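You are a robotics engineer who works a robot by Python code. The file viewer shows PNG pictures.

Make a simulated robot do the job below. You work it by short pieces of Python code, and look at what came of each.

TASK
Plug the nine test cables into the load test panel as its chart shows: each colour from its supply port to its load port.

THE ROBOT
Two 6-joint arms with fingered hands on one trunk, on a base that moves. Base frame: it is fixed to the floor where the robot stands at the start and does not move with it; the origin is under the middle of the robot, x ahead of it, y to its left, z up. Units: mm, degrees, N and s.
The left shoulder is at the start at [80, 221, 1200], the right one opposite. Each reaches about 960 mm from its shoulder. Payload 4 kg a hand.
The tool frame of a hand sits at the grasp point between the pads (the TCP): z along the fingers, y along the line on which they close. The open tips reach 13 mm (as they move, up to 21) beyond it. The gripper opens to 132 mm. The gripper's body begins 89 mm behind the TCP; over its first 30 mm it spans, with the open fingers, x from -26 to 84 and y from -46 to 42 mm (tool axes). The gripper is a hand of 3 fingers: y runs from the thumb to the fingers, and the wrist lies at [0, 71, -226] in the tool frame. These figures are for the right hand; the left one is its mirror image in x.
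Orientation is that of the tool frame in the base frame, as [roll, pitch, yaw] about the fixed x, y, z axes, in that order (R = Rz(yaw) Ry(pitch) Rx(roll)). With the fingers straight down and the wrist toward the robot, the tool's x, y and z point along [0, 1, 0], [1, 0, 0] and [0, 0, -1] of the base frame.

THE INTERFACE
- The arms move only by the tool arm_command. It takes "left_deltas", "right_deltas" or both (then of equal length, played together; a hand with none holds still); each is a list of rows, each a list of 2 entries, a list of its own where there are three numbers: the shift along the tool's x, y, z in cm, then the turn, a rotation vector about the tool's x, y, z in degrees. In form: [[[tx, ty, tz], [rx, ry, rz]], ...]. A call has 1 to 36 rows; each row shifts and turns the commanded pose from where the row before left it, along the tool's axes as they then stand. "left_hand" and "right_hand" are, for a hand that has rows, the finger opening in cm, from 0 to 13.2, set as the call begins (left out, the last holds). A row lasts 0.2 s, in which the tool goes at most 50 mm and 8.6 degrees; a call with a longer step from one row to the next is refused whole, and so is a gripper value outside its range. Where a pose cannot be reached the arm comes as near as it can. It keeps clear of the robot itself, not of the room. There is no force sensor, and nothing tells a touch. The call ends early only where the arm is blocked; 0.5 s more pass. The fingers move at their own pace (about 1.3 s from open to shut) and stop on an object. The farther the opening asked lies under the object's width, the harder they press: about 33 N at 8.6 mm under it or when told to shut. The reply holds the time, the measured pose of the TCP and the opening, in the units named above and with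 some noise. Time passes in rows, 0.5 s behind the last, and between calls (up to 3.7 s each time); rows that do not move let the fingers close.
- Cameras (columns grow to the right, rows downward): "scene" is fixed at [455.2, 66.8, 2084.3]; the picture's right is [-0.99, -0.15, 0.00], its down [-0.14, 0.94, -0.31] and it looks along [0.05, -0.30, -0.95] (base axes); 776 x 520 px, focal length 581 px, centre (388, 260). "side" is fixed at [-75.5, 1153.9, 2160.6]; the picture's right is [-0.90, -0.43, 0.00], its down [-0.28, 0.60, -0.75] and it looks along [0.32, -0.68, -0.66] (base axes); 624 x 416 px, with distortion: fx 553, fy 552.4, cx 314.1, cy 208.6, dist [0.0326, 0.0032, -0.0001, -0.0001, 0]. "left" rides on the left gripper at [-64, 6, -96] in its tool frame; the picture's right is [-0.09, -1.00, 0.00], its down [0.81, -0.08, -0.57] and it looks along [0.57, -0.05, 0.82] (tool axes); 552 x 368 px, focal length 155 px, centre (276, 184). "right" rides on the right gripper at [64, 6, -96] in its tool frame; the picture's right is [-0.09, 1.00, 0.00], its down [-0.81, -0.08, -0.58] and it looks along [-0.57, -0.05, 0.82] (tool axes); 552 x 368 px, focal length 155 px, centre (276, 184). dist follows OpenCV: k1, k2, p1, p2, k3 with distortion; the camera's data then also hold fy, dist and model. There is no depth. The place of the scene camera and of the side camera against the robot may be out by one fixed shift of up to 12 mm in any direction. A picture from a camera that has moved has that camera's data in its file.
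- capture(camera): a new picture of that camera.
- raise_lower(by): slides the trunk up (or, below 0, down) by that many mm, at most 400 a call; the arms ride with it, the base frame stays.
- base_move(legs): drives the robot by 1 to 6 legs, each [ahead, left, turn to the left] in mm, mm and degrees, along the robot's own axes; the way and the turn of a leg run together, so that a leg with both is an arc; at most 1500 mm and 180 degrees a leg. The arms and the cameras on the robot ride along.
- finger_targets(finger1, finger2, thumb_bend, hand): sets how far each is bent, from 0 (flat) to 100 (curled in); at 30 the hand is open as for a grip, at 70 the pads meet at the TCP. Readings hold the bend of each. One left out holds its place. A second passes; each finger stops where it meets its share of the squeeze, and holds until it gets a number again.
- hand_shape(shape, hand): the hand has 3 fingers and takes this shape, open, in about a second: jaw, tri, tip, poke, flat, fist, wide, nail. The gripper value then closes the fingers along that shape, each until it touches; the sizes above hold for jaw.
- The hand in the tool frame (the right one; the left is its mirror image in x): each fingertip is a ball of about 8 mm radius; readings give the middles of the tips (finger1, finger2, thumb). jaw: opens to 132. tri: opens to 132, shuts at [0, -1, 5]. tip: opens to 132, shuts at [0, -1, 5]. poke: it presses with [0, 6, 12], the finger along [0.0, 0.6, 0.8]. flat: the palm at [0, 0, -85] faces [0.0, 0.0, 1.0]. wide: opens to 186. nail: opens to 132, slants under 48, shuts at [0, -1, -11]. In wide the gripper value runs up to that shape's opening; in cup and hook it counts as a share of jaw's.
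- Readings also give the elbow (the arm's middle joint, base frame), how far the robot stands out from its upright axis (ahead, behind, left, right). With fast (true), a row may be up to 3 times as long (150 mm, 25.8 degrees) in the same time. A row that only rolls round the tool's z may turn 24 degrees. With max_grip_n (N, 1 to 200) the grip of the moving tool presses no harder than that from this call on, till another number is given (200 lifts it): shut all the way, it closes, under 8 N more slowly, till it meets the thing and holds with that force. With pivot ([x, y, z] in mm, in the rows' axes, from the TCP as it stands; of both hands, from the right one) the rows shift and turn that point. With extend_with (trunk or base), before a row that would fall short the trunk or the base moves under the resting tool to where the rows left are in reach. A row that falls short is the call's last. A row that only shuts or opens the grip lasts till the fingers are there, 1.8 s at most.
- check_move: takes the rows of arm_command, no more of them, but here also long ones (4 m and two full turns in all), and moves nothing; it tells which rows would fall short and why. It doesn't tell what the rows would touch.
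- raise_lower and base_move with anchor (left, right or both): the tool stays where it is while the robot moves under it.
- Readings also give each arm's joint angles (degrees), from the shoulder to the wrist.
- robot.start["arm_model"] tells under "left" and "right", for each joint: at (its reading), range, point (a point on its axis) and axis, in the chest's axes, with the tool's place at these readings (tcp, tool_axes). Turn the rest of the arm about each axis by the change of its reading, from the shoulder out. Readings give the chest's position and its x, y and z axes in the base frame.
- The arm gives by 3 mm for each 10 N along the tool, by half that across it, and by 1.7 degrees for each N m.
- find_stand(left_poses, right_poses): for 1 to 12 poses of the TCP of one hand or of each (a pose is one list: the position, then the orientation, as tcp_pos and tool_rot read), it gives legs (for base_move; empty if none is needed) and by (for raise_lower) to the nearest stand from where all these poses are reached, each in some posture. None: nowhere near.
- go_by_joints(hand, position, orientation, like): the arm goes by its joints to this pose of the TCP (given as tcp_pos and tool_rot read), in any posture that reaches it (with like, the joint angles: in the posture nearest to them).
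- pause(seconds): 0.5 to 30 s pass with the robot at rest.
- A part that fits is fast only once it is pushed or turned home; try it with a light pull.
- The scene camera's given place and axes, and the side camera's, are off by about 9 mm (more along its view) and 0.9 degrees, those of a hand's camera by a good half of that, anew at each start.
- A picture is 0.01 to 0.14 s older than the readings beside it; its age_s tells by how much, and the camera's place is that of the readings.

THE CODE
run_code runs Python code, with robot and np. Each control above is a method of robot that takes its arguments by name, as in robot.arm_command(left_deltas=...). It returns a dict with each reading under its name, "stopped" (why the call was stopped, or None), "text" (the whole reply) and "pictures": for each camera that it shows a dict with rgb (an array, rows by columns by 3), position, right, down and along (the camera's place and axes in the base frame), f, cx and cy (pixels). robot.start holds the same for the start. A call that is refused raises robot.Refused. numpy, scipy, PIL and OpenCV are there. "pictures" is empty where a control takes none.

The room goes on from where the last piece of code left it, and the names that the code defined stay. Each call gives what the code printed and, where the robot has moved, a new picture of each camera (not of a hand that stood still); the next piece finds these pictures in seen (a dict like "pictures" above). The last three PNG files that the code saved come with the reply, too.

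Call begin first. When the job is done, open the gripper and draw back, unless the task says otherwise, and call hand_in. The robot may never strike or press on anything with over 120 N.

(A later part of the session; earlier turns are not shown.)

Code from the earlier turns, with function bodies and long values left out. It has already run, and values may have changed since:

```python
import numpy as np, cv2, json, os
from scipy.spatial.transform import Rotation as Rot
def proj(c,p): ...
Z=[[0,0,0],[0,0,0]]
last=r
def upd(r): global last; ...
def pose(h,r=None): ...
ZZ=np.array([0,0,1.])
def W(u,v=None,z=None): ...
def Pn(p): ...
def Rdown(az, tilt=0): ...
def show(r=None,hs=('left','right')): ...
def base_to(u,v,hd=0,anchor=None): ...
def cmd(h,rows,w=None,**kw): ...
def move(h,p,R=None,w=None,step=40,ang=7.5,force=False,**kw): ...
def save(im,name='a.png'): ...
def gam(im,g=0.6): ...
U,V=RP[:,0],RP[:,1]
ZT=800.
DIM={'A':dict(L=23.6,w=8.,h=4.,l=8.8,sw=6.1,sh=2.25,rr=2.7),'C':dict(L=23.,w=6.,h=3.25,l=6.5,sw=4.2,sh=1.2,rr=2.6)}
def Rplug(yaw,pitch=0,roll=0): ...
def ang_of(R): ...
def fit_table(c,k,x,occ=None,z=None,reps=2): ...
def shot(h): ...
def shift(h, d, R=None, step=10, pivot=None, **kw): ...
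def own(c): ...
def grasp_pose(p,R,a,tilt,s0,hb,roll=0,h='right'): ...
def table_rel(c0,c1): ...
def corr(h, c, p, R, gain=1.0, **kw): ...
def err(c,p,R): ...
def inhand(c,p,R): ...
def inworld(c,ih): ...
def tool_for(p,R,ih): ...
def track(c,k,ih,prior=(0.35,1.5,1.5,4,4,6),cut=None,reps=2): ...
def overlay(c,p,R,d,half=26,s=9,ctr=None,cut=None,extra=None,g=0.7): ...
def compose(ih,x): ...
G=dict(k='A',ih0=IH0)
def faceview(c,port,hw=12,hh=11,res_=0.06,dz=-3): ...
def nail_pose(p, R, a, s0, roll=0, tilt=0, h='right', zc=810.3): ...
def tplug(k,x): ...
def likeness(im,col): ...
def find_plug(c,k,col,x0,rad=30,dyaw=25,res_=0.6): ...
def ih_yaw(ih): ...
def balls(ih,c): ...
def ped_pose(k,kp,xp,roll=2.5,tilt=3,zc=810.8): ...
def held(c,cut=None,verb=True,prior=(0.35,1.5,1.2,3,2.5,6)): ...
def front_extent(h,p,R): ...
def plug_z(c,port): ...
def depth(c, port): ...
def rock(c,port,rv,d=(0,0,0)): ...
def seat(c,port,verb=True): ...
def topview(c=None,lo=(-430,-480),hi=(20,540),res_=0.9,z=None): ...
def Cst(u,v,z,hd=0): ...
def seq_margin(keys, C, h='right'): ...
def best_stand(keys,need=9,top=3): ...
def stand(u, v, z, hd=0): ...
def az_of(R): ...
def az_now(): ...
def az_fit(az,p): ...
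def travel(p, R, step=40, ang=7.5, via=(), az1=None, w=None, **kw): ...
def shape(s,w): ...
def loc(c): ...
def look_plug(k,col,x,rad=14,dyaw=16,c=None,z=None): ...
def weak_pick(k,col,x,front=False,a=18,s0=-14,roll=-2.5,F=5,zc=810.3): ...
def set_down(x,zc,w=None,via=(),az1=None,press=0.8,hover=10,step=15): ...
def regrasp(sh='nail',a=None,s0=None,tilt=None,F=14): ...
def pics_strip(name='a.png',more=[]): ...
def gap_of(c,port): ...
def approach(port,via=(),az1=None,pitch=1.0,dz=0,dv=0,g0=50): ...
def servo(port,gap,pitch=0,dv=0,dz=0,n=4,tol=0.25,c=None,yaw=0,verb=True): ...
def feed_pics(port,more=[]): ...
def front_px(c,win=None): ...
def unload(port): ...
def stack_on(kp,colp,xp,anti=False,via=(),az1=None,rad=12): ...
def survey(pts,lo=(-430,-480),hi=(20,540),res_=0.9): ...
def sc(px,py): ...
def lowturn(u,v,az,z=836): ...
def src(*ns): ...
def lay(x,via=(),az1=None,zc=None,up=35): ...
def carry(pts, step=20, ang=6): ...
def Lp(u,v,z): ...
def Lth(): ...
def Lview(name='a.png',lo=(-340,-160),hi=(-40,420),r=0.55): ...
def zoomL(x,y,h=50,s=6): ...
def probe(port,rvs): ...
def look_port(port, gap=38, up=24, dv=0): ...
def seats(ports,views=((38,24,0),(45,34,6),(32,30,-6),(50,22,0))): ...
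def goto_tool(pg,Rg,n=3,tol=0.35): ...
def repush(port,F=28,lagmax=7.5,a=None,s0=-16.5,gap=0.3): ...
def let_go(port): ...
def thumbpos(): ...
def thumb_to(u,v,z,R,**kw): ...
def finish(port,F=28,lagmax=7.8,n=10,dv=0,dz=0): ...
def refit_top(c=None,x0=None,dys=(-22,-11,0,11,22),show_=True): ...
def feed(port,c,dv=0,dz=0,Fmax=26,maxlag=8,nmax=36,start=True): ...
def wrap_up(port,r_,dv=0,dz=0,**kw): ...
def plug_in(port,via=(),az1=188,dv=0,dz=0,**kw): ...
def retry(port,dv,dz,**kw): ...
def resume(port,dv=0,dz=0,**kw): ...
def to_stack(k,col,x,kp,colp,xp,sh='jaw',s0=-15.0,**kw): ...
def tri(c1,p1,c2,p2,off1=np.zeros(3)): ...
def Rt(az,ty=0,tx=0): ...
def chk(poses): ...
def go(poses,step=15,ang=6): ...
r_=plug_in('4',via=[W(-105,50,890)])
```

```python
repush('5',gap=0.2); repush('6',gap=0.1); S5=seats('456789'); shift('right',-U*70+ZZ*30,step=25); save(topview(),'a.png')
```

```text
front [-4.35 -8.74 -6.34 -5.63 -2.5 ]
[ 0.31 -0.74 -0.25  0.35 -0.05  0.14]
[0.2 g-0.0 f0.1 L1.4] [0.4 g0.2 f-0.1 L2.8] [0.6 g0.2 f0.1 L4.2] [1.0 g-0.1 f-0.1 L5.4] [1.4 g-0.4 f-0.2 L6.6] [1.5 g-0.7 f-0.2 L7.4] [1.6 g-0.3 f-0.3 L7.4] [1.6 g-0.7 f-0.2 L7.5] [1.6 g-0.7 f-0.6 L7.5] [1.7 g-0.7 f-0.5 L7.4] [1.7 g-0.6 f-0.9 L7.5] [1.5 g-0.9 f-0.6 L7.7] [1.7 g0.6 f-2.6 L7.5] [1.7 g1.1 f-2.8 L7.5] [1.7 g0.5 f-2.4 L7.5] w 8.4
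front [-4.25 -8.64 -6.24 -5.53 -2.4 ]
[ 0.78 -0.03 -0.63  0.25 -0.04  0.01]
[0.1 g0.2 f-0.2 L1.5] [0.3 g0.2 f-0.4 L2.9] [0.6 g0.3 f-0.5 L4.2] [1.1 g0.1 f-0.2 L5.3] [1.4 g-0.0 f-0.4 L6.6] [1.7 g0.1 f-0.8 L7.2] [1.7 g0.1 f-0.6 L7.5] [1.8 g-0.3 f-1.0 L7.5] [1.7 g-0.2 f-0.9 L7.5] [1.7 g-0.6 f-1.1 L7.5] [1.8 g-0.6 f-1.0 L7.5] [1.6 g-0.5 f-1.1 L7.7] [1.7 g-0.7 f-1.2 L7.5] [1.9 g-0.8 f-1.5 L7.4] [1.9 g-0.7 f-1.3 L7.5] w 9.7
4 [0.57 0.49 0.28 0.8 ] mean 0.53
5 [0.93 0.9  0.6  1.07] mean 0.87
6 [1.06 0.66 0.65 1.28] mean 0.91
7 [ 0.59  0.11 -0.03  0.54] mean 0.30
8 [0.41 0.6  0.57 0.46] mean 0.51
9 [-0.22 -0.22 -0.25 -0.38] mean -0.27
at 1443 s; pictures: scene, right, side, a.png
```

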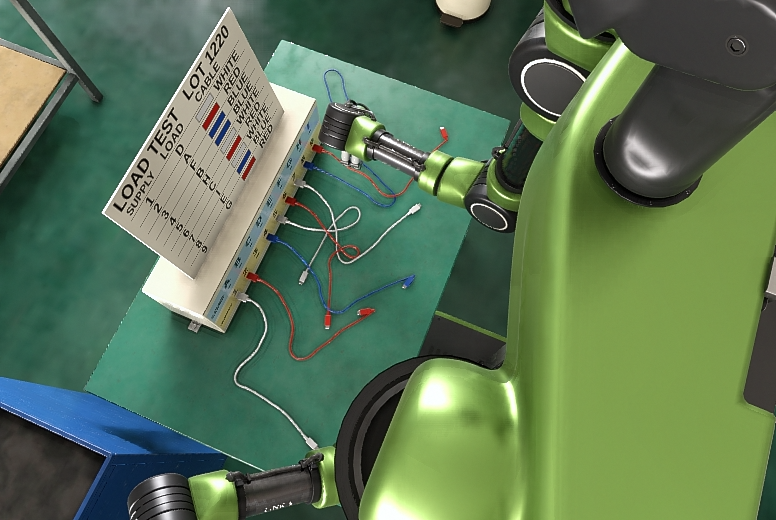

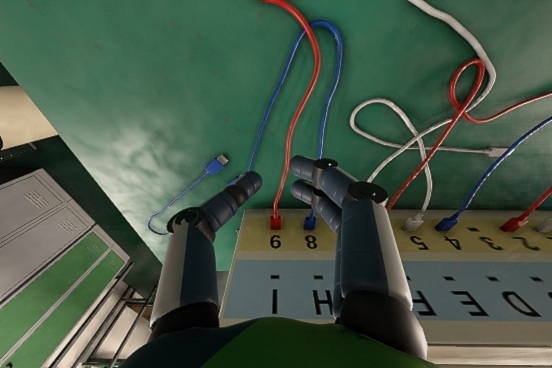

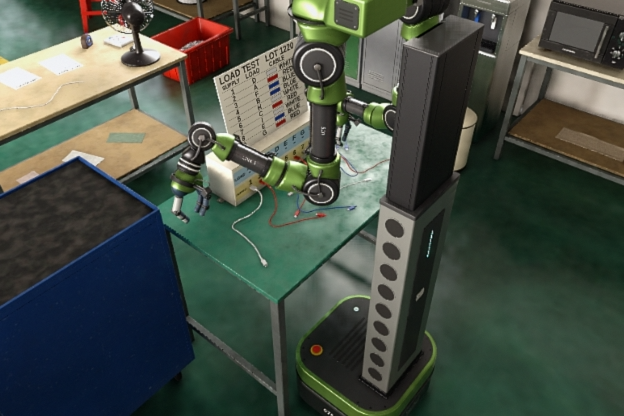

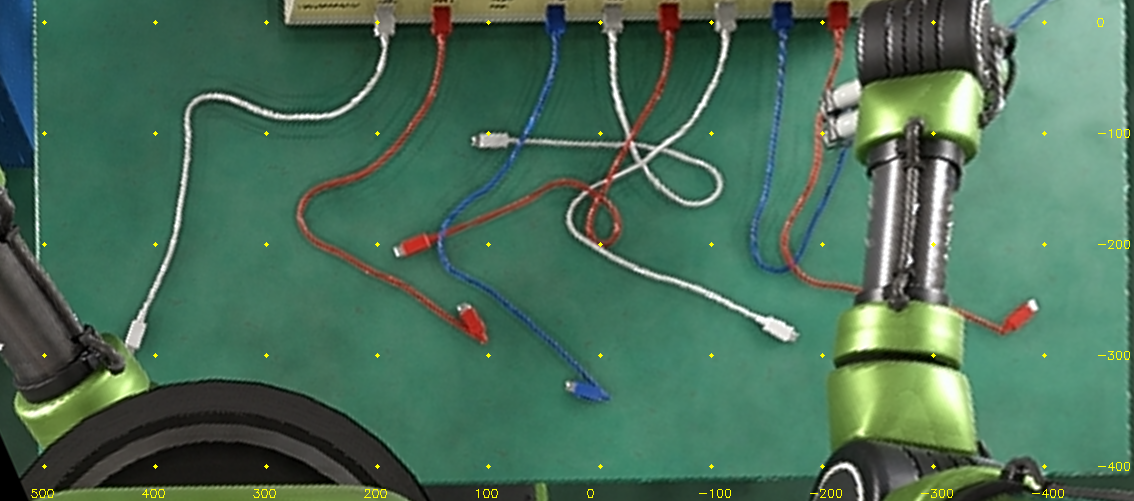

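```python
ims=[]
for pt in '69':
    c=look_port(pt,50,22); ims.append(cv2.resize(faceview(c,pt),(273,250)))
repush('9',F=33,lagmax=9,gap=0.2); S=seats('9'); c=look_port('9',50,22); ims.append(cv2.resize(faceview(c,'9'),(273,250))); save(np.hstack(ims),'a.png')
```

```text
front [-4.35 -8.74 -6.34 -5.63 -2.5 ]
[ 0.24 -0.57  0.24  0.13  0.25 -0.26]
[-0.1 g0.3 f-0.0 L1.7] [0.1 g0.2 f-0.2 L3.1] [0.3 g0.4 f-0.2 L4.5] [0.5 g0.2 f-0.3 L5.9] [0.8 g0.2 f-0.2 L7.2] [1.0 g0.1 f-0.3 L8.6] [1.2 g0.0 f-0.3 L8.8] [1.2 g-0.2 f-0.5 L8.9] [1.2 g-0.2 f-0.7 L9.0] [1.2 g-0.2 f-0.7 L9.0] [1.3 g-0.2 f-0.6 L9.0] [0.9 g-0.2 f-0.5 L9.4] [1.2 g-0.0 f-1.0 L9.0] [1.3 g-0.1 f-1.2 L9.0] [1.4 g-0.0 f-1.3 L8.9] w 11.2
9 [0.35 0.31 0.52 0.32] mean 0.37
at 1473 s; pictures: scene, right, side, a.png
```

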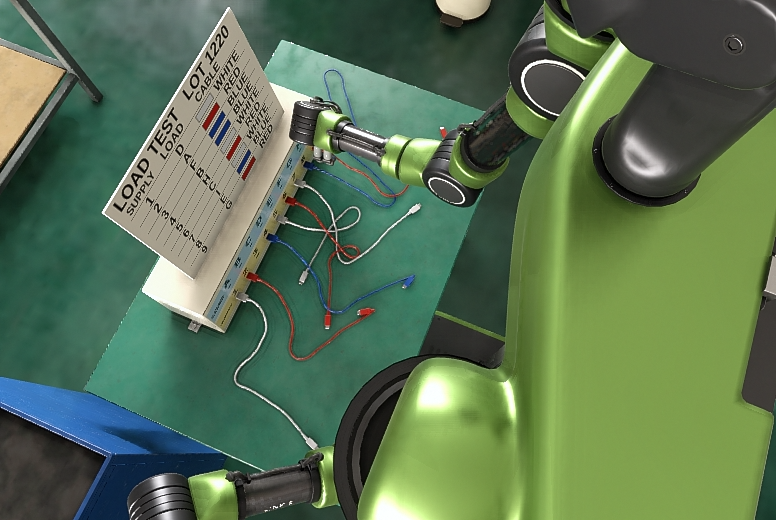

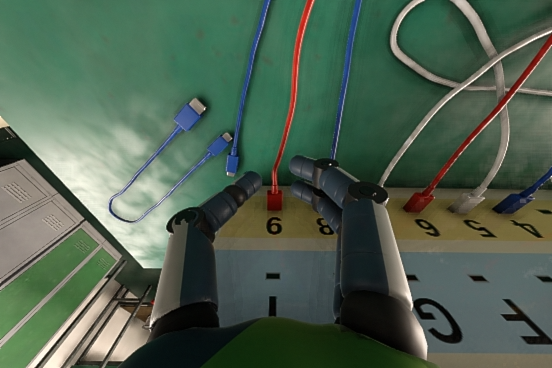

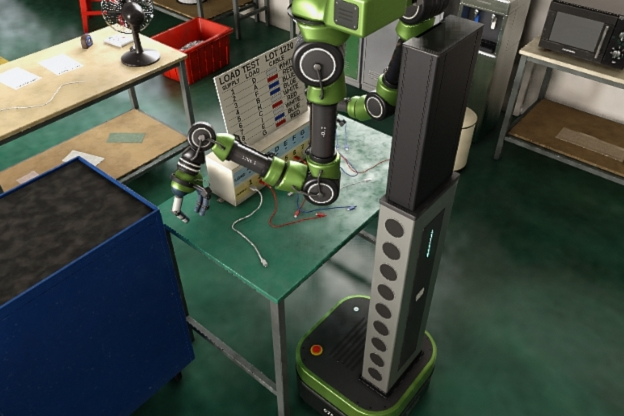

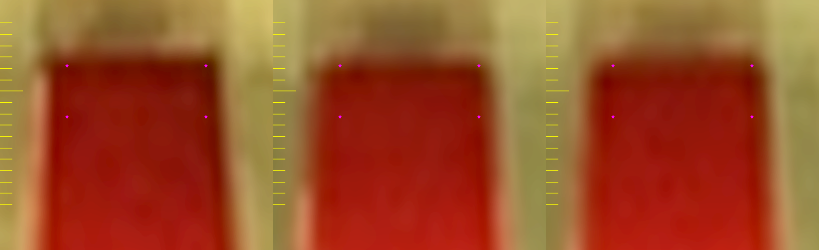

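```python
shift('right',-U*70+ZZ*30,step=25); base_to(-585,20); shape('nail',32)
travel(W(-190,-310,836),Rdown(-30),via=[(W(-190,-310,860),186),(W(-190,-310,836),170)],az1=-30)
travel(W(-80,-292,846),Rdown(-32),az1=-32); c=shot('right')
c,xA,s_,e=look_plug('A','b',np.array([-90.,-277,132]),rad=14,dyaw=20,c=c); print(xA,s_,e)
save(topview(c,lo=(-170,-380),hi=(20,-180),res_=0.3),'a.png'); show()
```

```text
[ -92.59 -278.86  129.14] 1.2975764 0.5219698439231651
t 1487.6 stopped None base [212.9, -244.1, -15.1] chest [213.8, -242.2, 1586.6]
  left panel [-250.15  488.65 1116.6 ] rot [-179.7, 0.3, -15.8] w 29.5 q [35.3, -7.3, 0.0, 126.4, -31.6, -92.3, -135.3]
  right panel [ -80.99 -291.63  847.2 ] rot [-179.9, 0.2, -46.8] w 32.0 q [21.4, 10.4, 0.0, 59.8, 43.0, -68.4, 84.6]
at 1488 s; pictures: scene, right, left, side, a.png
```

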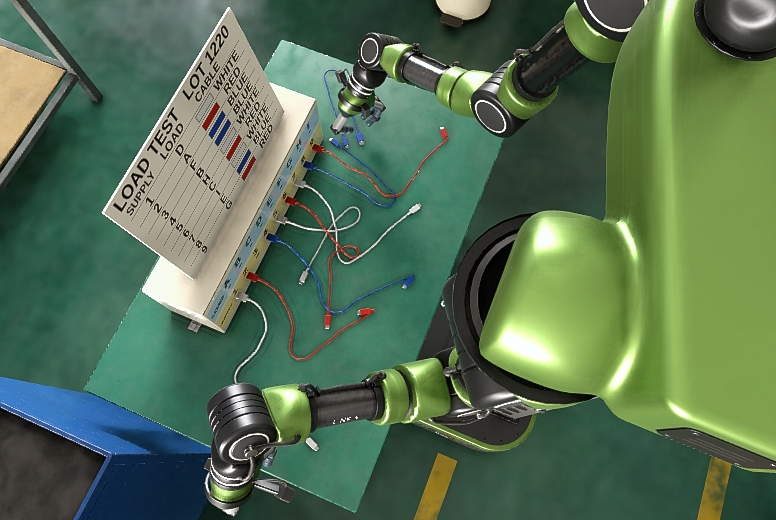

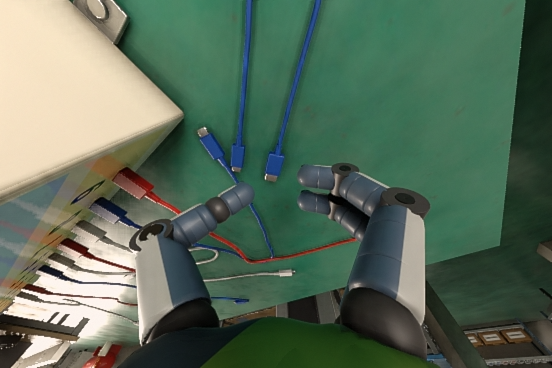

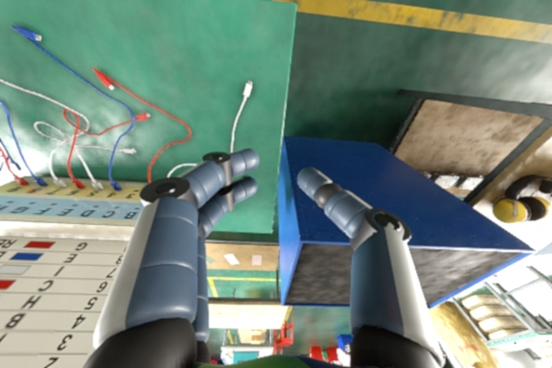

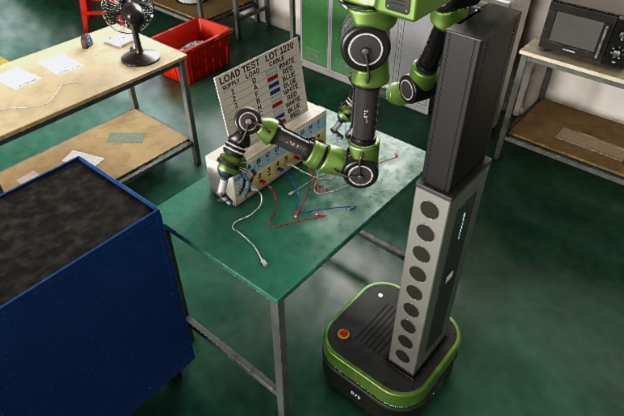

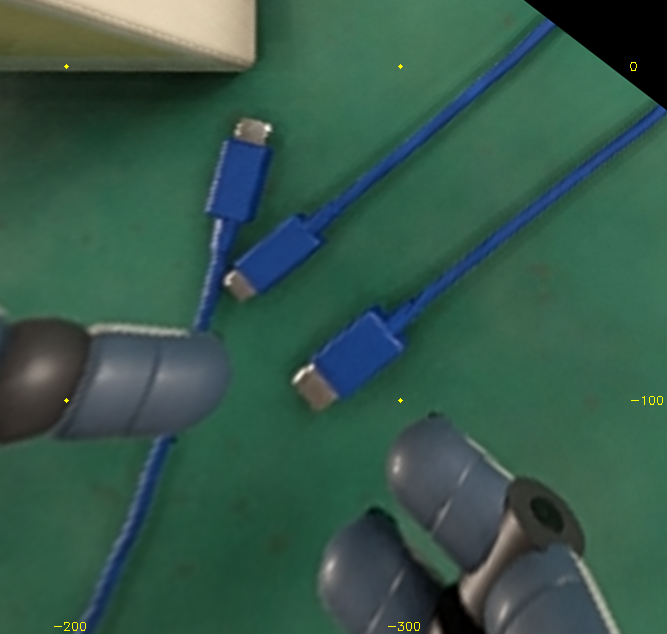

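```python
ok=to_stack('A','b',xA,'C','w',np.array([-286.,-172,238]),via=[(W(-160,-275,822),5),(W(-225,-235,822),40)],az1=76); print(ok,az_now()); show()
```

```text
pick [ -91.9  -278.58  129.15] sc 1.30 z 0.6 [ 0.06 -0.54  0.87] w 10.1 9.7 fit [ 0.16  0.58 -0.03 -3.1  -1.39  5.78] 0.81
stack: pedestal [-288.27 -171.43  241.07] sc 1.26 err [ 0.64  0.31 -0.23] on top [-285.84 -172.42 -120.28] [-0.31  2.88] dyaw -1 tilt [-4.29  1.86 -0.21] 1.29
[(np.float64(0.93), [-293.7, -166.6, 221.7]), (np.float64(0.93), [-293.7, -166.6, 221.8]), (np.float64(0.93), [-293.6, -166.6, 221.8]), (np.float64(1.13), [-292.2, -168.1, 218.8])]
6d [ 0.44  0.23 -0.58 -0.11  0.36  0.2 ] 0.93
False 73.60926365495948
t 1503.7 stopped None base [212.9, -244.1, -15.1] chest [213.9, -241.2, 1587.4]
  left panel [-249.52  489.02 1116.3 ] rot [-179.7, 0.4, -15.8] w 29.5 q [35.1, -7.2, 0.0, 126.2, -31.7, -92.3, -135.2]
  right panel [-279.46 -152.44  803.8 ] rot [178.0, -3.2, 58.8] w 20.3 q [-3.9, -8.0, 0.0, 73.4, 15.0, -100.5, 17.1]
at 1504 s; pictures: scene, right, side, a.png
```

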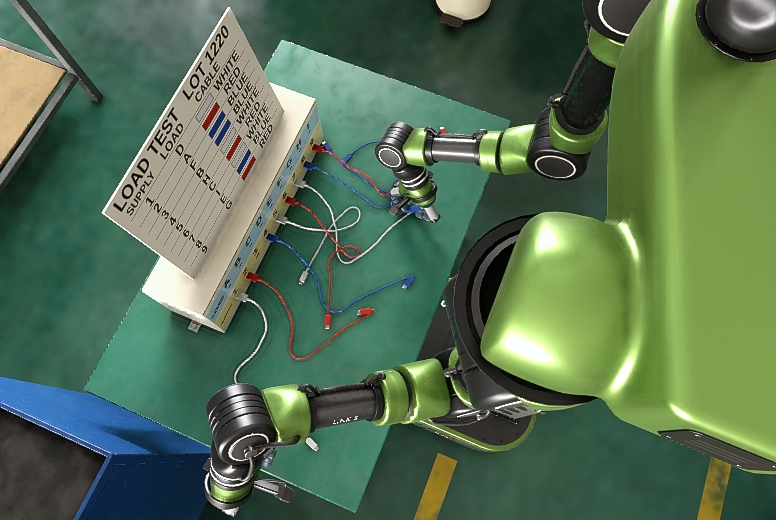

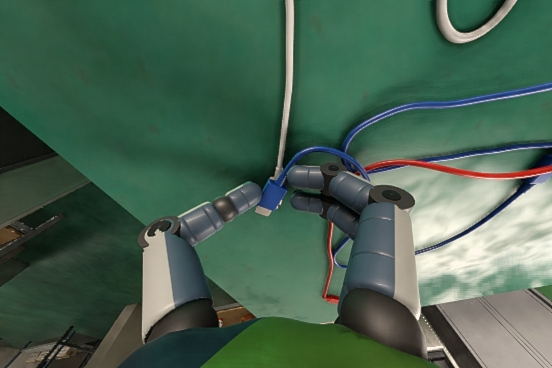

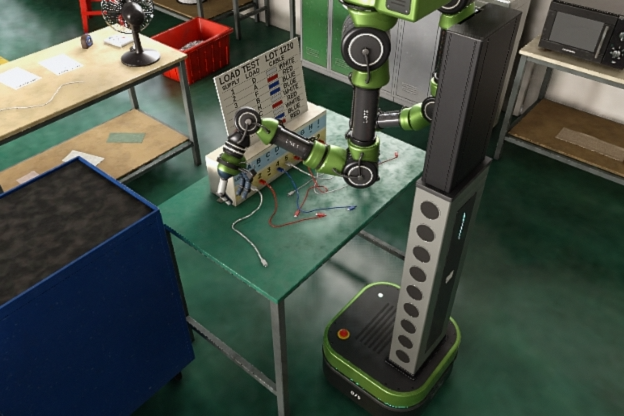

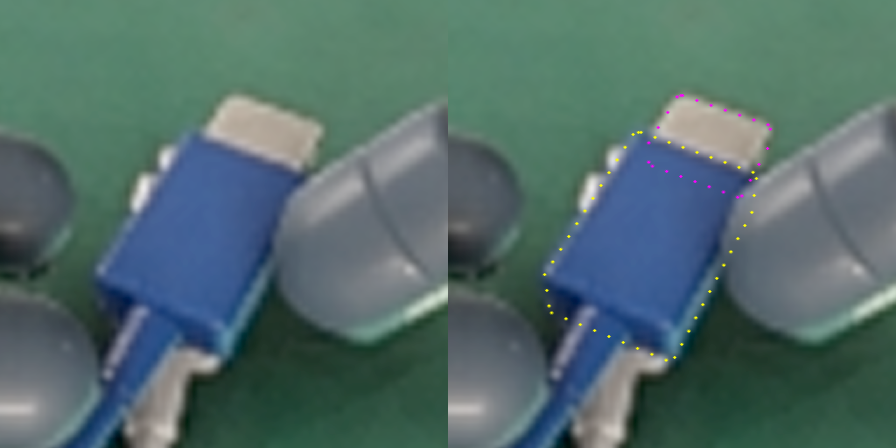

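```python
cmd('right',[Z],w=32); shift('right',ZZ*20,step=5); c=shot('right'); G['cs']=c
xs,x6=refit_top(c=c,x0=np.array([-294.,-165,212]),dys=(-24,-12,0,10))
```

```text
[(np.float64(1.45), [-292.2, -161.3, 205.1]), (np.float64(1.45), [-292.2, -161.5, 206.0]), (np.float64(1.46), [-292.2, -161.1, 204.4]), (np.float64(1.47), [-293.7, -158.5, 205.3])]
6d [  1.3   -2.19  -1.59 -46.36  20.99   6.12] 1.23
at 1506 s; pictures: scene, right, side, a.png
```

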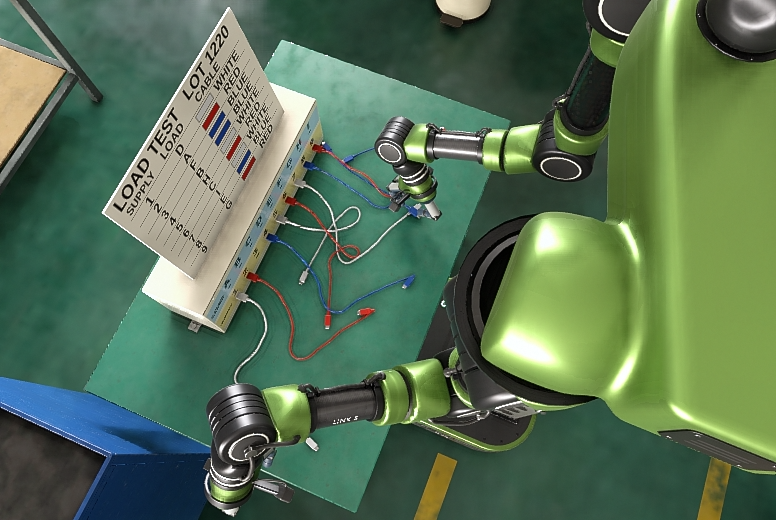

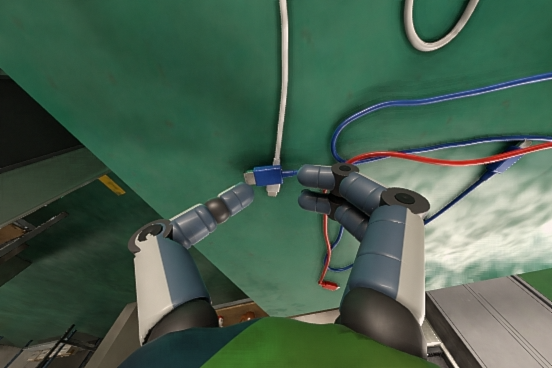

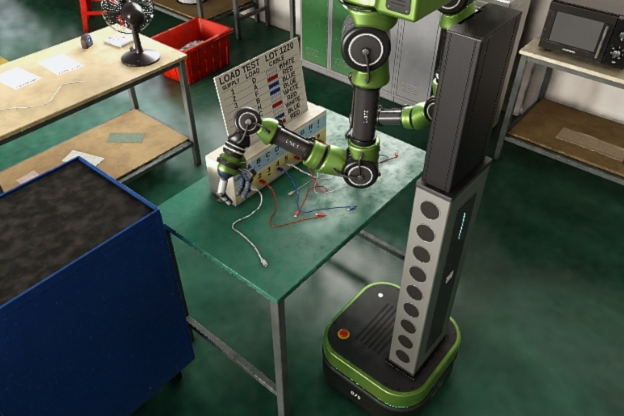

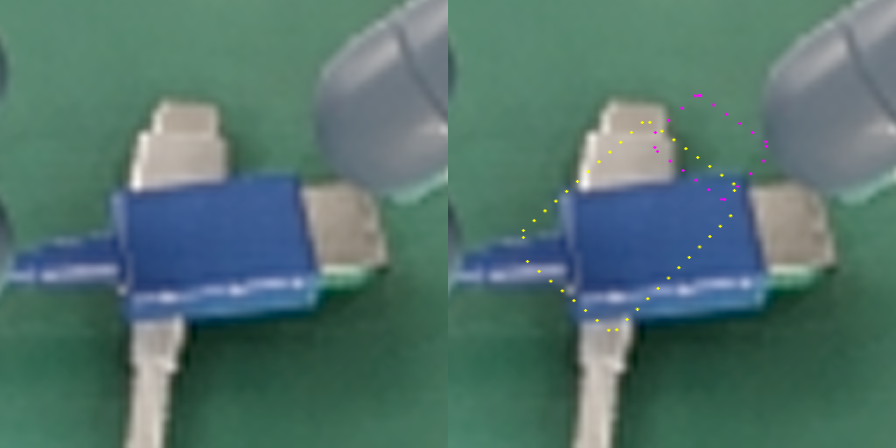

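```python
shift('right',ZZ*12); shape('jaw',26); zc=G['zs']
x0=np.array([-294.,-158,168]); ps,Rs=W(x0[0],x0[1],zc),Rplug(x0[2]); pg,Rg=grasp_pose(ps,Rs,14,3,-12,0,2.5)
travel(pg+ZZ*24,Rg,az1=2); c=shot('right'); G['cs']=c
x_,sc_=find_plug(c,'A','b',x0,rad=12,dyaw=24); print(x_,sc_)
xs,x6=refit_top(c=c,x0=x_+[3,0,0],dys=(-6,6))
```

```text
[-301.4 -147.4  164. ] 1.2334733
[(np.float64(0.95), [-295.9, -148.1, 164.1]), (np.float64(0.95), [-295.9, -148.1, 164.2]), (np.float64(0.95), [-295.9, -148.1, 164.2]), (np.float64(1.27), [-296.3, -147.8, 174.0])]
6d [ 0.32  0.03 -0.43 -2.02  0.12 -0.15] 0.94
at 1513 s; pictures: scene, right, side, a.png
```

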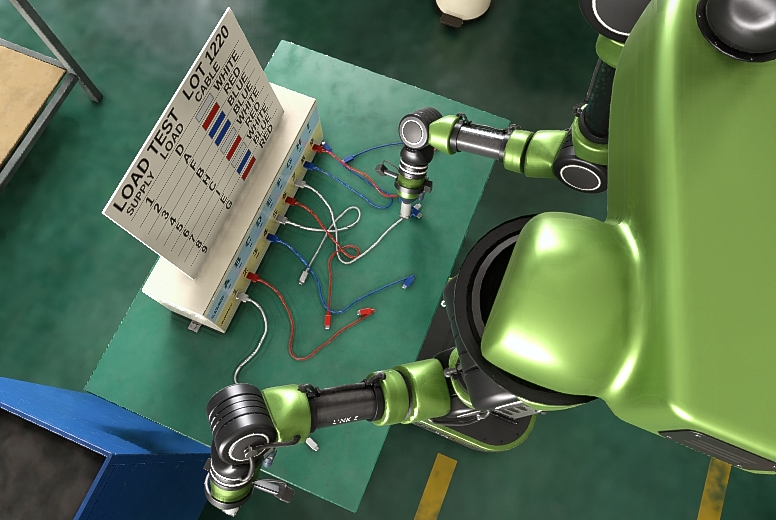

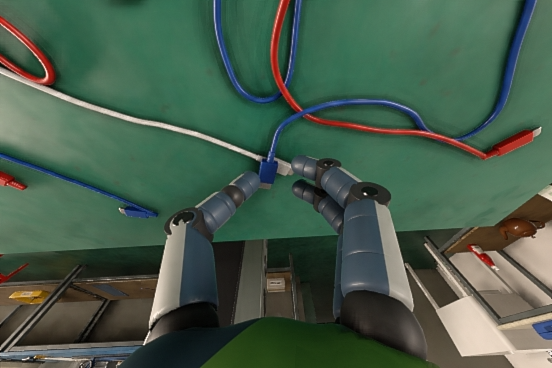

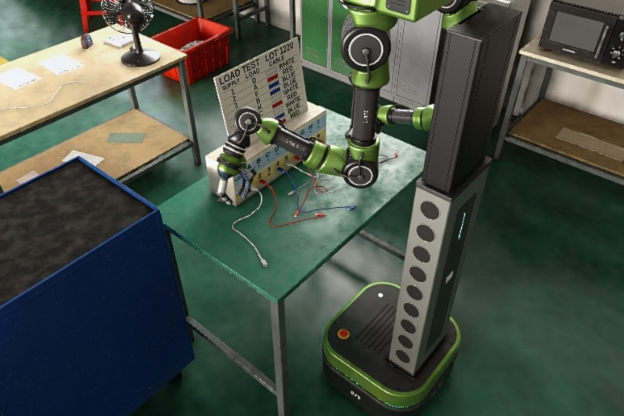

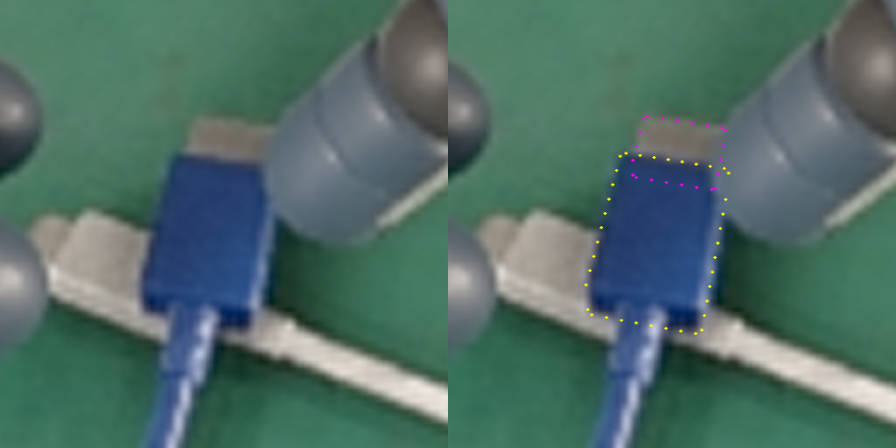

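```python
def regrasp(sh='jaw',a=None,s0=None,tilt=None,F=14,zb=810.6,lift=20):
    k=G['k']; xs,zc,c0=G['xs'],G['zs'],G['cs']; a=a or (14 if k=='A' else 15); s0=s0 or -15; tilt=(4 if sh=='nail' else 3) if tilt is None else tilt; w=21 if k=='A' else 18
    def gp(xs):
        ps,Rs=W(xs[0],xs[1],zc),Rplug(xs[2])
        if sh=='nail': return nail_pose(ps,Rs,a,s0,2.5,tilt,zc=zb+0.1)
        pg,Rg=grasp_pose(ps,Rs,a,tilt,s0,0,2.5); pg[2]+=zb-min((pg+Rg@t)[2] for t in[(12,15,5.2),(-12,15,5.2),(0,-15,4)]); return pg,Rg
    pg,Rg=gp(xs); c1=c0; azg=az_now()+(az_of(Rg)-az_now()+180)%360-180
    if sh!=last['right_shape'] or G.get('front') or np.degrees(np.linalg.norm(Rot.from_matrix(Rg.T@pose('right')[1]).as_rotvec()))>20 or pose('right')[0][2]>pg[2]+15:
        if pose('right')[0][2]<822: shift('right',[0,0,20])
        travel(pg+[0,0,21],Rg,az1=azg); shape(sh,w+3); move('right',pg+[0,0,12],Rg); c0=c1=loc(shot('right')); xs,e=fit_table(c1,k,xs,z=zc,occ=own(c1)); pg,Rg=gp(xs)
        if e>1.25: G['cs']=c1; raise RuntimeError(f'plug moved on its rest {xs} {e}')
        corr('right',c1,pg+[0,0,2],Rg); c1=table_rel(c0,shot('right'))
    for i in range(3):
        corr('right',c1,pg,Rg,1 if i==0 else 0.8); c1=table_rel(c0,shot('right')); e_=err(c1,pg,Rg)
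        if np.abs(e_[:3]).max()<0.7: break
    xs,e=fit_table(c1,k,xs,z=zc,reps=1); ih0=inhand(c1,W(xs[0],xs[1],zc),Rplug(xs[2])); G.update(ih0=ih0,front=False)
    cmd('right',[Z,Z],w=0,max_grip_n=6); cmd('right',[Z,Z],max_grip_n=F); c2=shot('right')
    shift('right',[0,0,lift],step=8); c3=shot('right'); ih,xx,e=track(c3,k,ih0,prior=(0.5,2,1.5,5,4,8)); G['ih']=G['fit']=ih; G['pics']=[c1,c2,c3]
    print('regrasp err',e_[:3],'w',last['right_grip_width'],'fit',xx,round(e,2),'balls',balls(ih,c3).ravel())
G['xs']=xs; regrasp('jaw',s0=-10.5,a=14,tilt=3,zb=812.6,F=12,lift=16); pics_strip(); show()
```

```text
regrasp err [-0.2  -0.23  1.24] w 8.9 fit [-0.33  1.83 -3.11 -1.52  5.5   3.03] 1.09 balls [-30.63   6.88   4.47  -8.91  14.75   8.72 -15.02 -13.86   6.88]
t 1520.7 stopped None base [212.9, -244.1, -15.1] chest [213.8, -240.7, 1586.5]
  left panel [-250.93  488.86 1116.9 ] rot [-179.9, 0.4, -15.8] w 29.5 q [35.1, -7.2, 0.0, 126.2, -31.7, -92.4, -135.2]
  right panel [-279.94 -151.01  831.2 ] rot [178.4, 3.0, -16.8] w 8.9 q [3.5, -16.7, 0.0, 85.9, 39.5, -77.1, 77.5]
at 1521 s; pictures: scene, right, side, a.png
```

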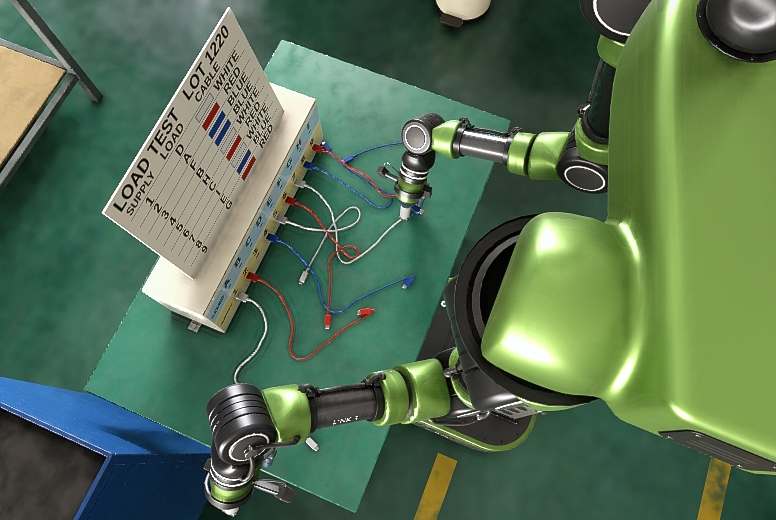

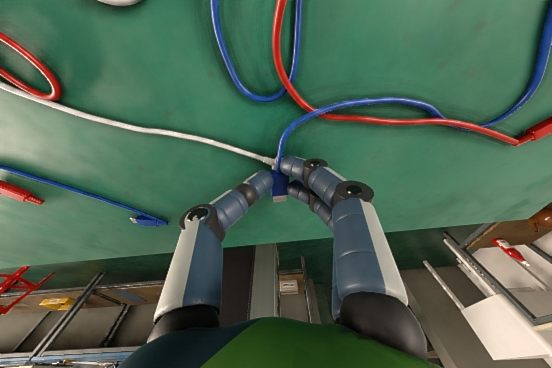

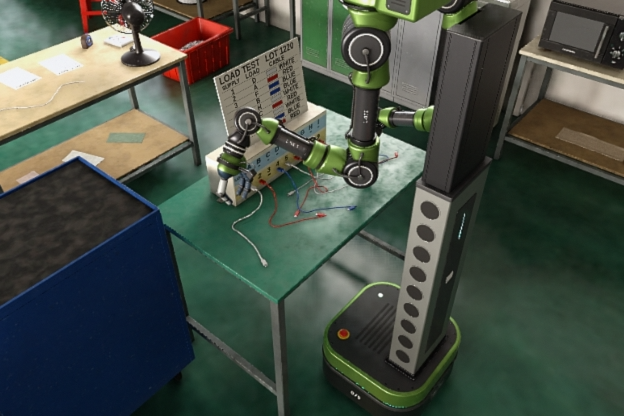

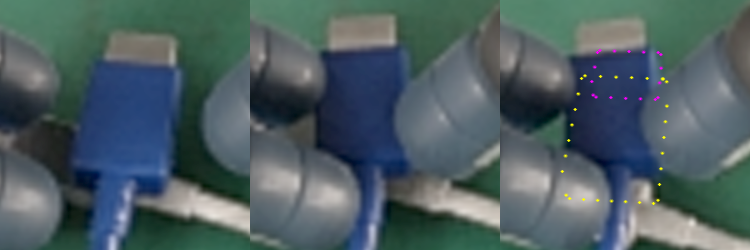

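```python
def refit_hand(c=None,starts=None,prior=(3,3,1.5,12,8,10),name='a.png'):
    c=c or shot('right'); k=G['k']; best=[]
    for dx in(0,3,6):
        for dy in(0,2.5):
            for rl in(-15,0,15):
                ih=compose(G['ih0'],np.array([dx,dy,0,rl,0,4.])); ih2,x,e=track(c,k,ih,prior=prior,reps=3); best.append((e,ih2))
    best.sort(key=lambda t:t[0]); 
    for e,ih in best[:4]: print(round(e,2),G['ih0'][1].T@(ih[0]-G['ih0'][0]),np.degrees(Rot.from_matrix(G['ih0'][1].T@ih[1]).as_rotvec()))
    ih=best[0][1]; ctr=proj(c,inworld(c,ih)[0]+inworld(c,ih)[1]@[-10,0,0]); save(np.hstack([overlay(c,*inworld(c,ih),None,half=28,s=8,ctr=ctr),overlay(c,*inworld(c,ih),DIM[k],half=28,s=8,ctr=ctr)]),name); print('balls',balls(ih,c).ravel(), 'world',ang_of(inworld(c,ih)[1])); return ih
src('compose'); ih=refit_hand()
```

```text
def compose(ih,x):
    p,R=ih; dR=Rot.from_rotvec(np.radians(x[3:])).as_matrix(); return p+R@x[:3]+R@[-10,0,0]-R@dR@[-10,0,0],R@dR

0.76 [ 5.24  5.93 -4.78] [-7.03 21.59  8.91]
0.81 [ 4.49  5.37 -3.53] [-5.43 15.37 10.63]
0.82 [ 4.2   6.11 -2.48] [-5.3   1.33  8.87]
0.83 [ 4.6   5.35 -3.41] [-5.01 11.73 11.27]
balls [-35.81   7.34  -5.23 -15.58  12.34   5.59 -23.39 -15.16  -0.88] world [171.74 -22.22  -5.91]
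at 1521 s; pictures: a.png
```

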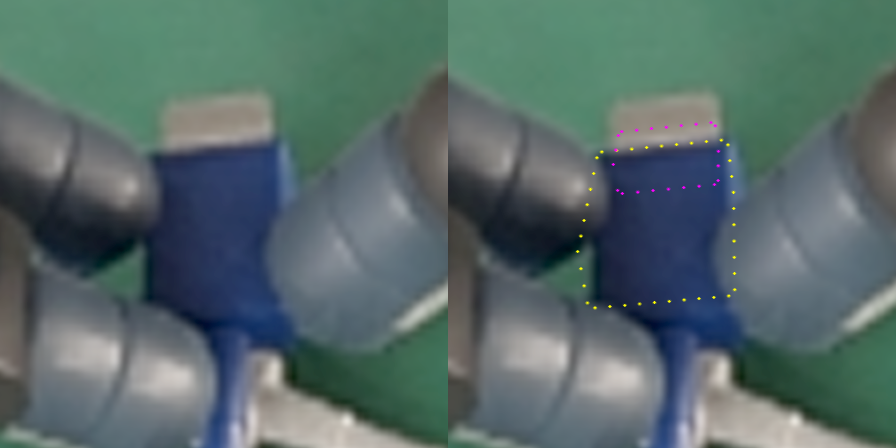

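```python
carry([(-325,-215,833,8)],step=10); p,R=pose('right'); zb=min(Pn(p+R@np.array(t))[2] for t in last['right_fingertips']); print(zb)
shift('right',ZZ*(812.5-zb),step=5); cmd('right',[Z],w=26,max_grip_n=30); shift('right',ZZ*30); c=shot('right')
c,xA,s_,e=look_plug('A','b',np.array([-343.,-213,172]),rad=20,dyaw=28,c=c); print(xA,s_,e)
save(topview(c,lo=(-400,-330),hi=(-200,-80),res_=0.3),'a.png')
```

```text
827.2793908024128
[-339.84 -215.96  175.12] 1.2939662 0.6832421386025852
at 1527 s; pictures: scene, right, side, a.png
```

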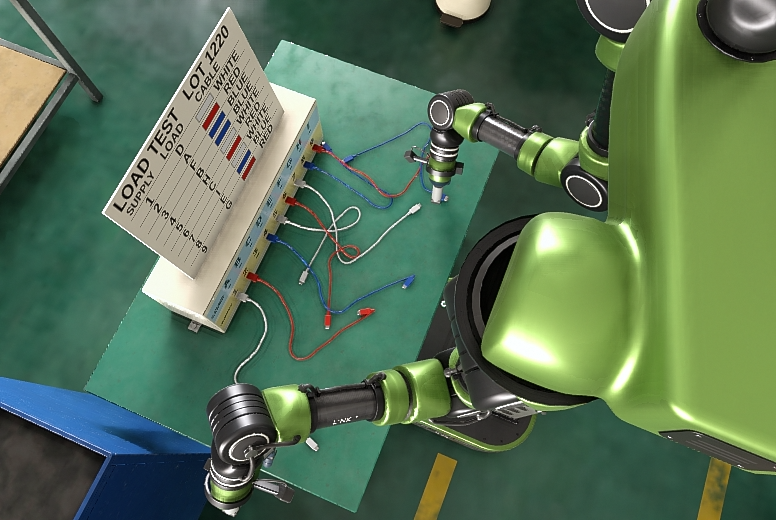

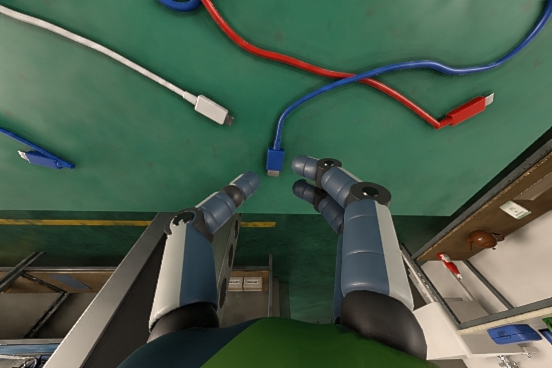

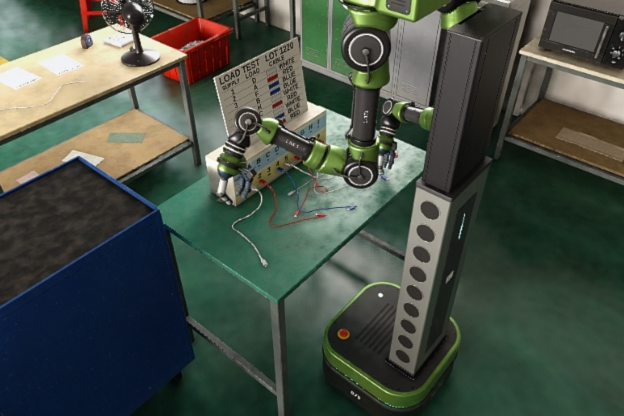

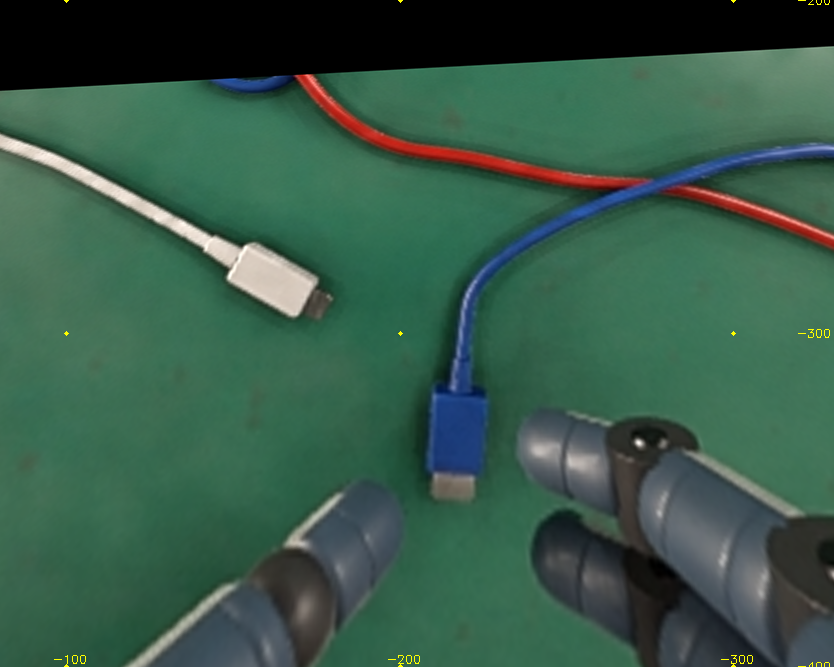

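```python
ok=weak_pick('C','w',np.array([-288.5,-171.5,241])); print(ok)
if ok:
    x_w2=lay(np.array([-362.,-150,172]),via=[(W(-315,-150,815),45)],az1=6)
    c=shot('right'); save(topview(c,lo=(-400,-330),hi=(-200,-40),res_=0.35),'a.png')
```

```text
pick [-287.64 -171.87  240.52] sc 1.29 z 0.9 [-0.64  0.21  1.32] w 5.3 5.4 fit [ 0.04  1.23 -0.35 -0.3  -0.86  5.19] 0.63
True
laid [-361.2  -156.57  192.84] 1.14 0.55
at 1547 s; pictures: scene, right, side, a.png
```

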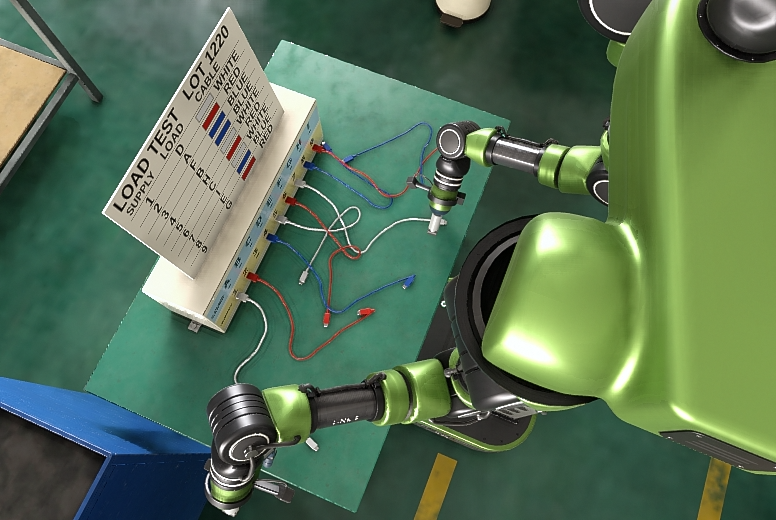

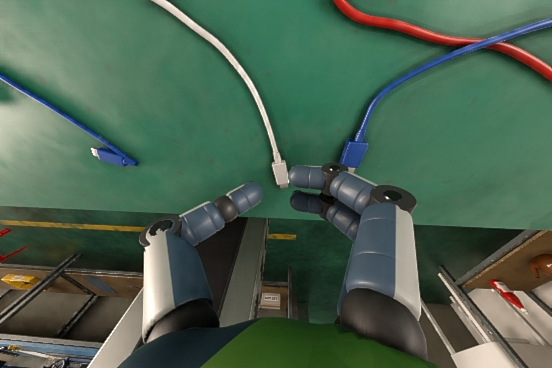

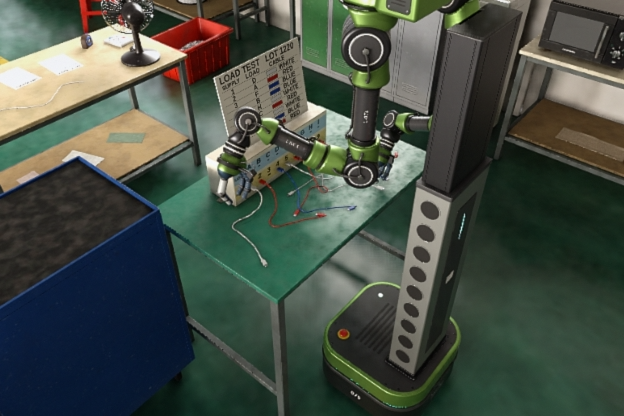

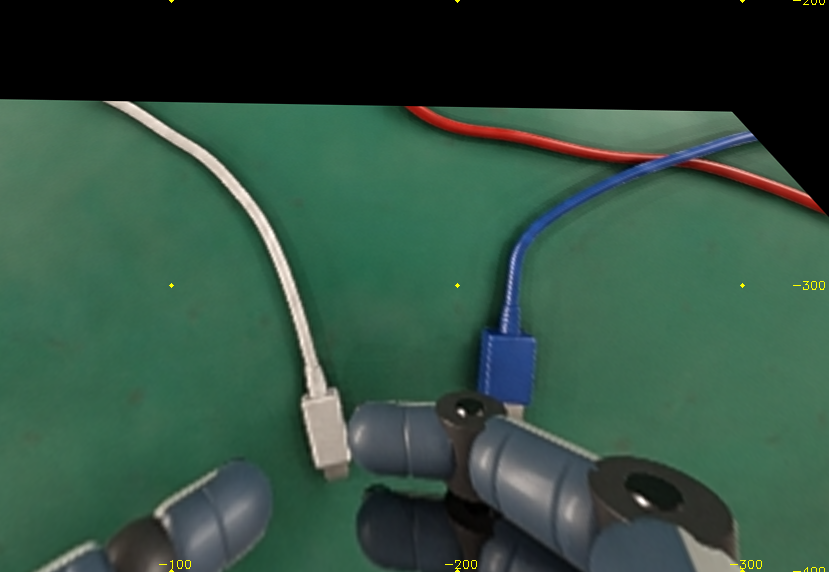

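```python
def ped_target(xp,anti=False,dyaw=0,ds=0):
    h=np.radians(xp[2]); ctr=np.array(xp[:2])-11.6*np.array([np.cos(h),np.sin(h)]); y=xp[2]+dyaw+(180 if anti else 0)
    return np.r_[ctr+(11.6+ds)*np.array([np.cos(np.radians(y)),np.sin(np.radians(y))]),y]
def stack_on(kp,colp,xp,anti=False,via=(),az1=None,rad=12,dyaw=0,ds=0,wopen=None):
    k=G['k']; zc=ZT+2*DIM[kp]['h']+DIM[k]['h']
    def tgt(xp):
        x=ped_target(xp,anti,dyaw,ds); return W(x[0],x[1],zc),Rplug(x[2])
    pt,Rt_=tool_for(*tgt(xp),G['ih']); R=tgt(xp)[1]
    travel(pt+[0,0,13]+R@[18,32,0],Rt_,via=via,az1=az1,step=15,ang=6)
    c0,xp,sc,e=look_plug(kp,colp,xp,rad=rad,dyaw=16); G['cped']=c0; G['xp']=xp
    if sc<0.6: raise RuntimeError(f'pedestal not found {sc} {xp}')
    ih,xx,e2=track(c0,k,G['ih'],prior=(0.5,1,1,3,3,4),reps=1); G['ih']=ih
    pt,Rt_=tool_for(*tgt(xp),ih); corr('right',c0,pt+[0,0,8],Rt_); c1=table_rel(c0,shot('right'))
    corr('right',c1,pt+[0,0,2],Rt_); c1=table_rel(c0,shot('right')); corr('right',c1,pt+[0,0,-0.3],Rt_); c1=table_rel(c0,shot('right')); e_=err(c1,pt,Rt_)
    cmd('right',[Z],w=wopen or (24 if k=='A' else 21),max_grip_n=30); c2=table_rel(c0,shot('right')); x0=ped_target(xp,anti,dyaw,ds); G.update(cs=c2,zs=zc,xs=x0)
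    xs,x6=refit_top(c2,x0,dys=(-20,-8,0,8,20),show_=False); G['xs']=xs; e=fit_table(c2,k,xs,z=zc,occ=own(c2),reps=1)[1]
    R=Rplug(xp[2]); off=R.T@(W(xs[0],xs[1],zc)+Rplug(xs[2])@[-11.6,0,0]-W(xp[0],xp[1],zc))+[11.6,0,0]; dy=(xs[2]-xp[2]+90)%180-90
    print('stack: pedestal',xp,'sc %.2f'%sc,'err',e_[:3],'on top',xs,off[:2],'dyaw %.0f'%dy,'tilt',x6[3:],round(e,2))
    G['spics']=[overlay(c0,*tplug(kp,xp),DIM[kp],half=25,s=5),overlay(c2,W(xs[0],xs[1],zc),Rplug(xs[2]),DIM[k],half=25,s=5)]
    return abs(off[0])<7 and abs(off[1])<4.2 and abs(dy)<24 and np.abs(x6[3:5]).max()<4 and e<1.1
def to_stack(k,col,x,kp,colp,xp,sh='jaw',s0=-15.0,**kw):
    ok=weak_pick(k,col,x)
    if not ok: pics_strip(); return False
    ok=stack_on(kp,colp,xp,**kw)
    if not ok: save(np.hstack(G['spics'])); return False
    regrasp(sh,s0=s0); pics_strip(more=G['spics']); return True
ok=to_stack('A','b',xA,'C','w',x_w2,via=[(W(-375,-150,822),25),(W(-385,-100,822),35)],az1=18,dyaw=-8); print(ok,az_now()); show()
```

```text
pick [-338.5  -216.05  176.61] sc 1.31 z 0.0 [-0.06  0.72  0.19] w 10.6 10.5 fit [ 0.69 -0.62  0.48 -3.7   4.38  3.78] 0.74
[(np.float64(1.13), [-360.4, -147.0, 162.5]), (np.float64(1.13), [-360.3, -147.1, 162.7]), (np.float64(1.13), [-360.3, -147.0, 162.4]), (np.float64(1.29), [-359.9, -147.2, 171.3])]
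6d [ 0.59 -0.06 -0.36 -1.56  5.4   2.  ] 0.96
stack: pedestal [-361.11 -155.98  193.32] sc 1.25 err [0.99 0.26 2.3 ] on top [-360.37 -147.    162.52] [-1.16 -2.62] dyaw -31 tilt [-1.56  5.4   2.  ] 1.12
False 20.109263654959477
t 1563.3 stopped None base [212.9, -244.1, -15.1] chest [214.4, -239.9, 1585.8]
  left panel [-249.89  490.79 1116.5 ] rot [-179.8, 0.3, -15.7] w 29.5 q [35.1, -7.2, 0.0, 126.2, -31.7, -92.3, -135.2]
  right panel [-342.63 -150.21  798.3 ] rot [178.3, 7.0, 5.3] w 24.1 q [-0.1, -17.4, 0.0, 79.8, 33.6, -84.7, 62.4]
at 1563 s; pictures: scene, right, side, a.png
```

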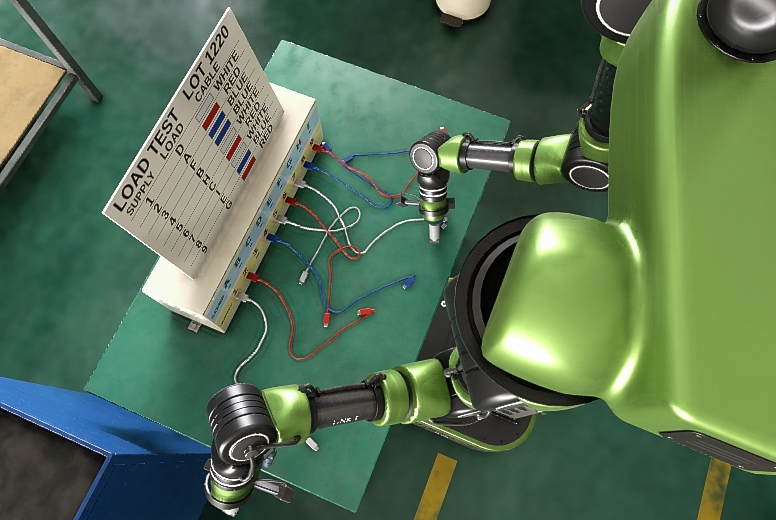

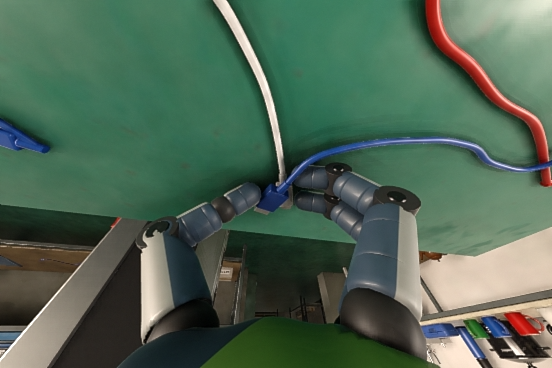

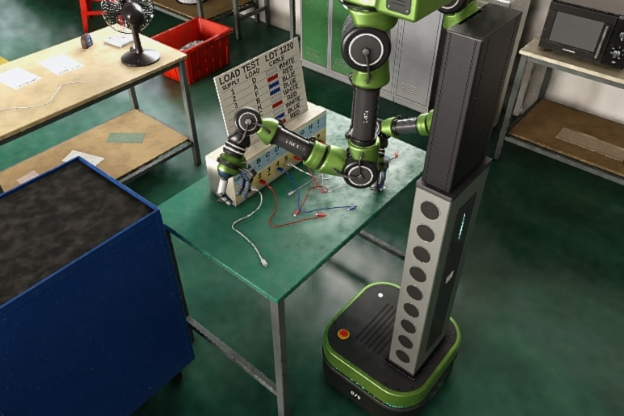

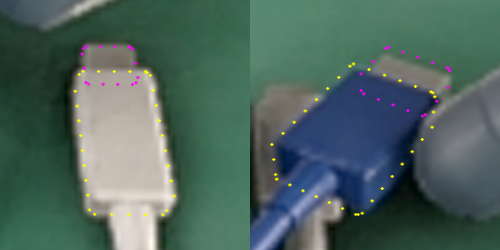

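```python
shift('right',ZZ*1.5); cmd('right',[Z,Z],w=0,max_grip_n=5); print(last['right_grip_width']); c2=shot('right'); shift('right',ZZ*16,step=8); c3=shot('right'); print(last['right_grip_width'])
save(np.hstack([cv2.resize(gam(q['rgb'][150:235,230:325],0.7)[::-1,::-1].astype(np.uint8),None,fx=6,fy=6,interpolation=cv2.INTER_CUBIC) for q in(c2,c3)]),'a.png')
```

```text
9.8
9.8
at 1566 s; pictures: scene, right, side, a.png
```

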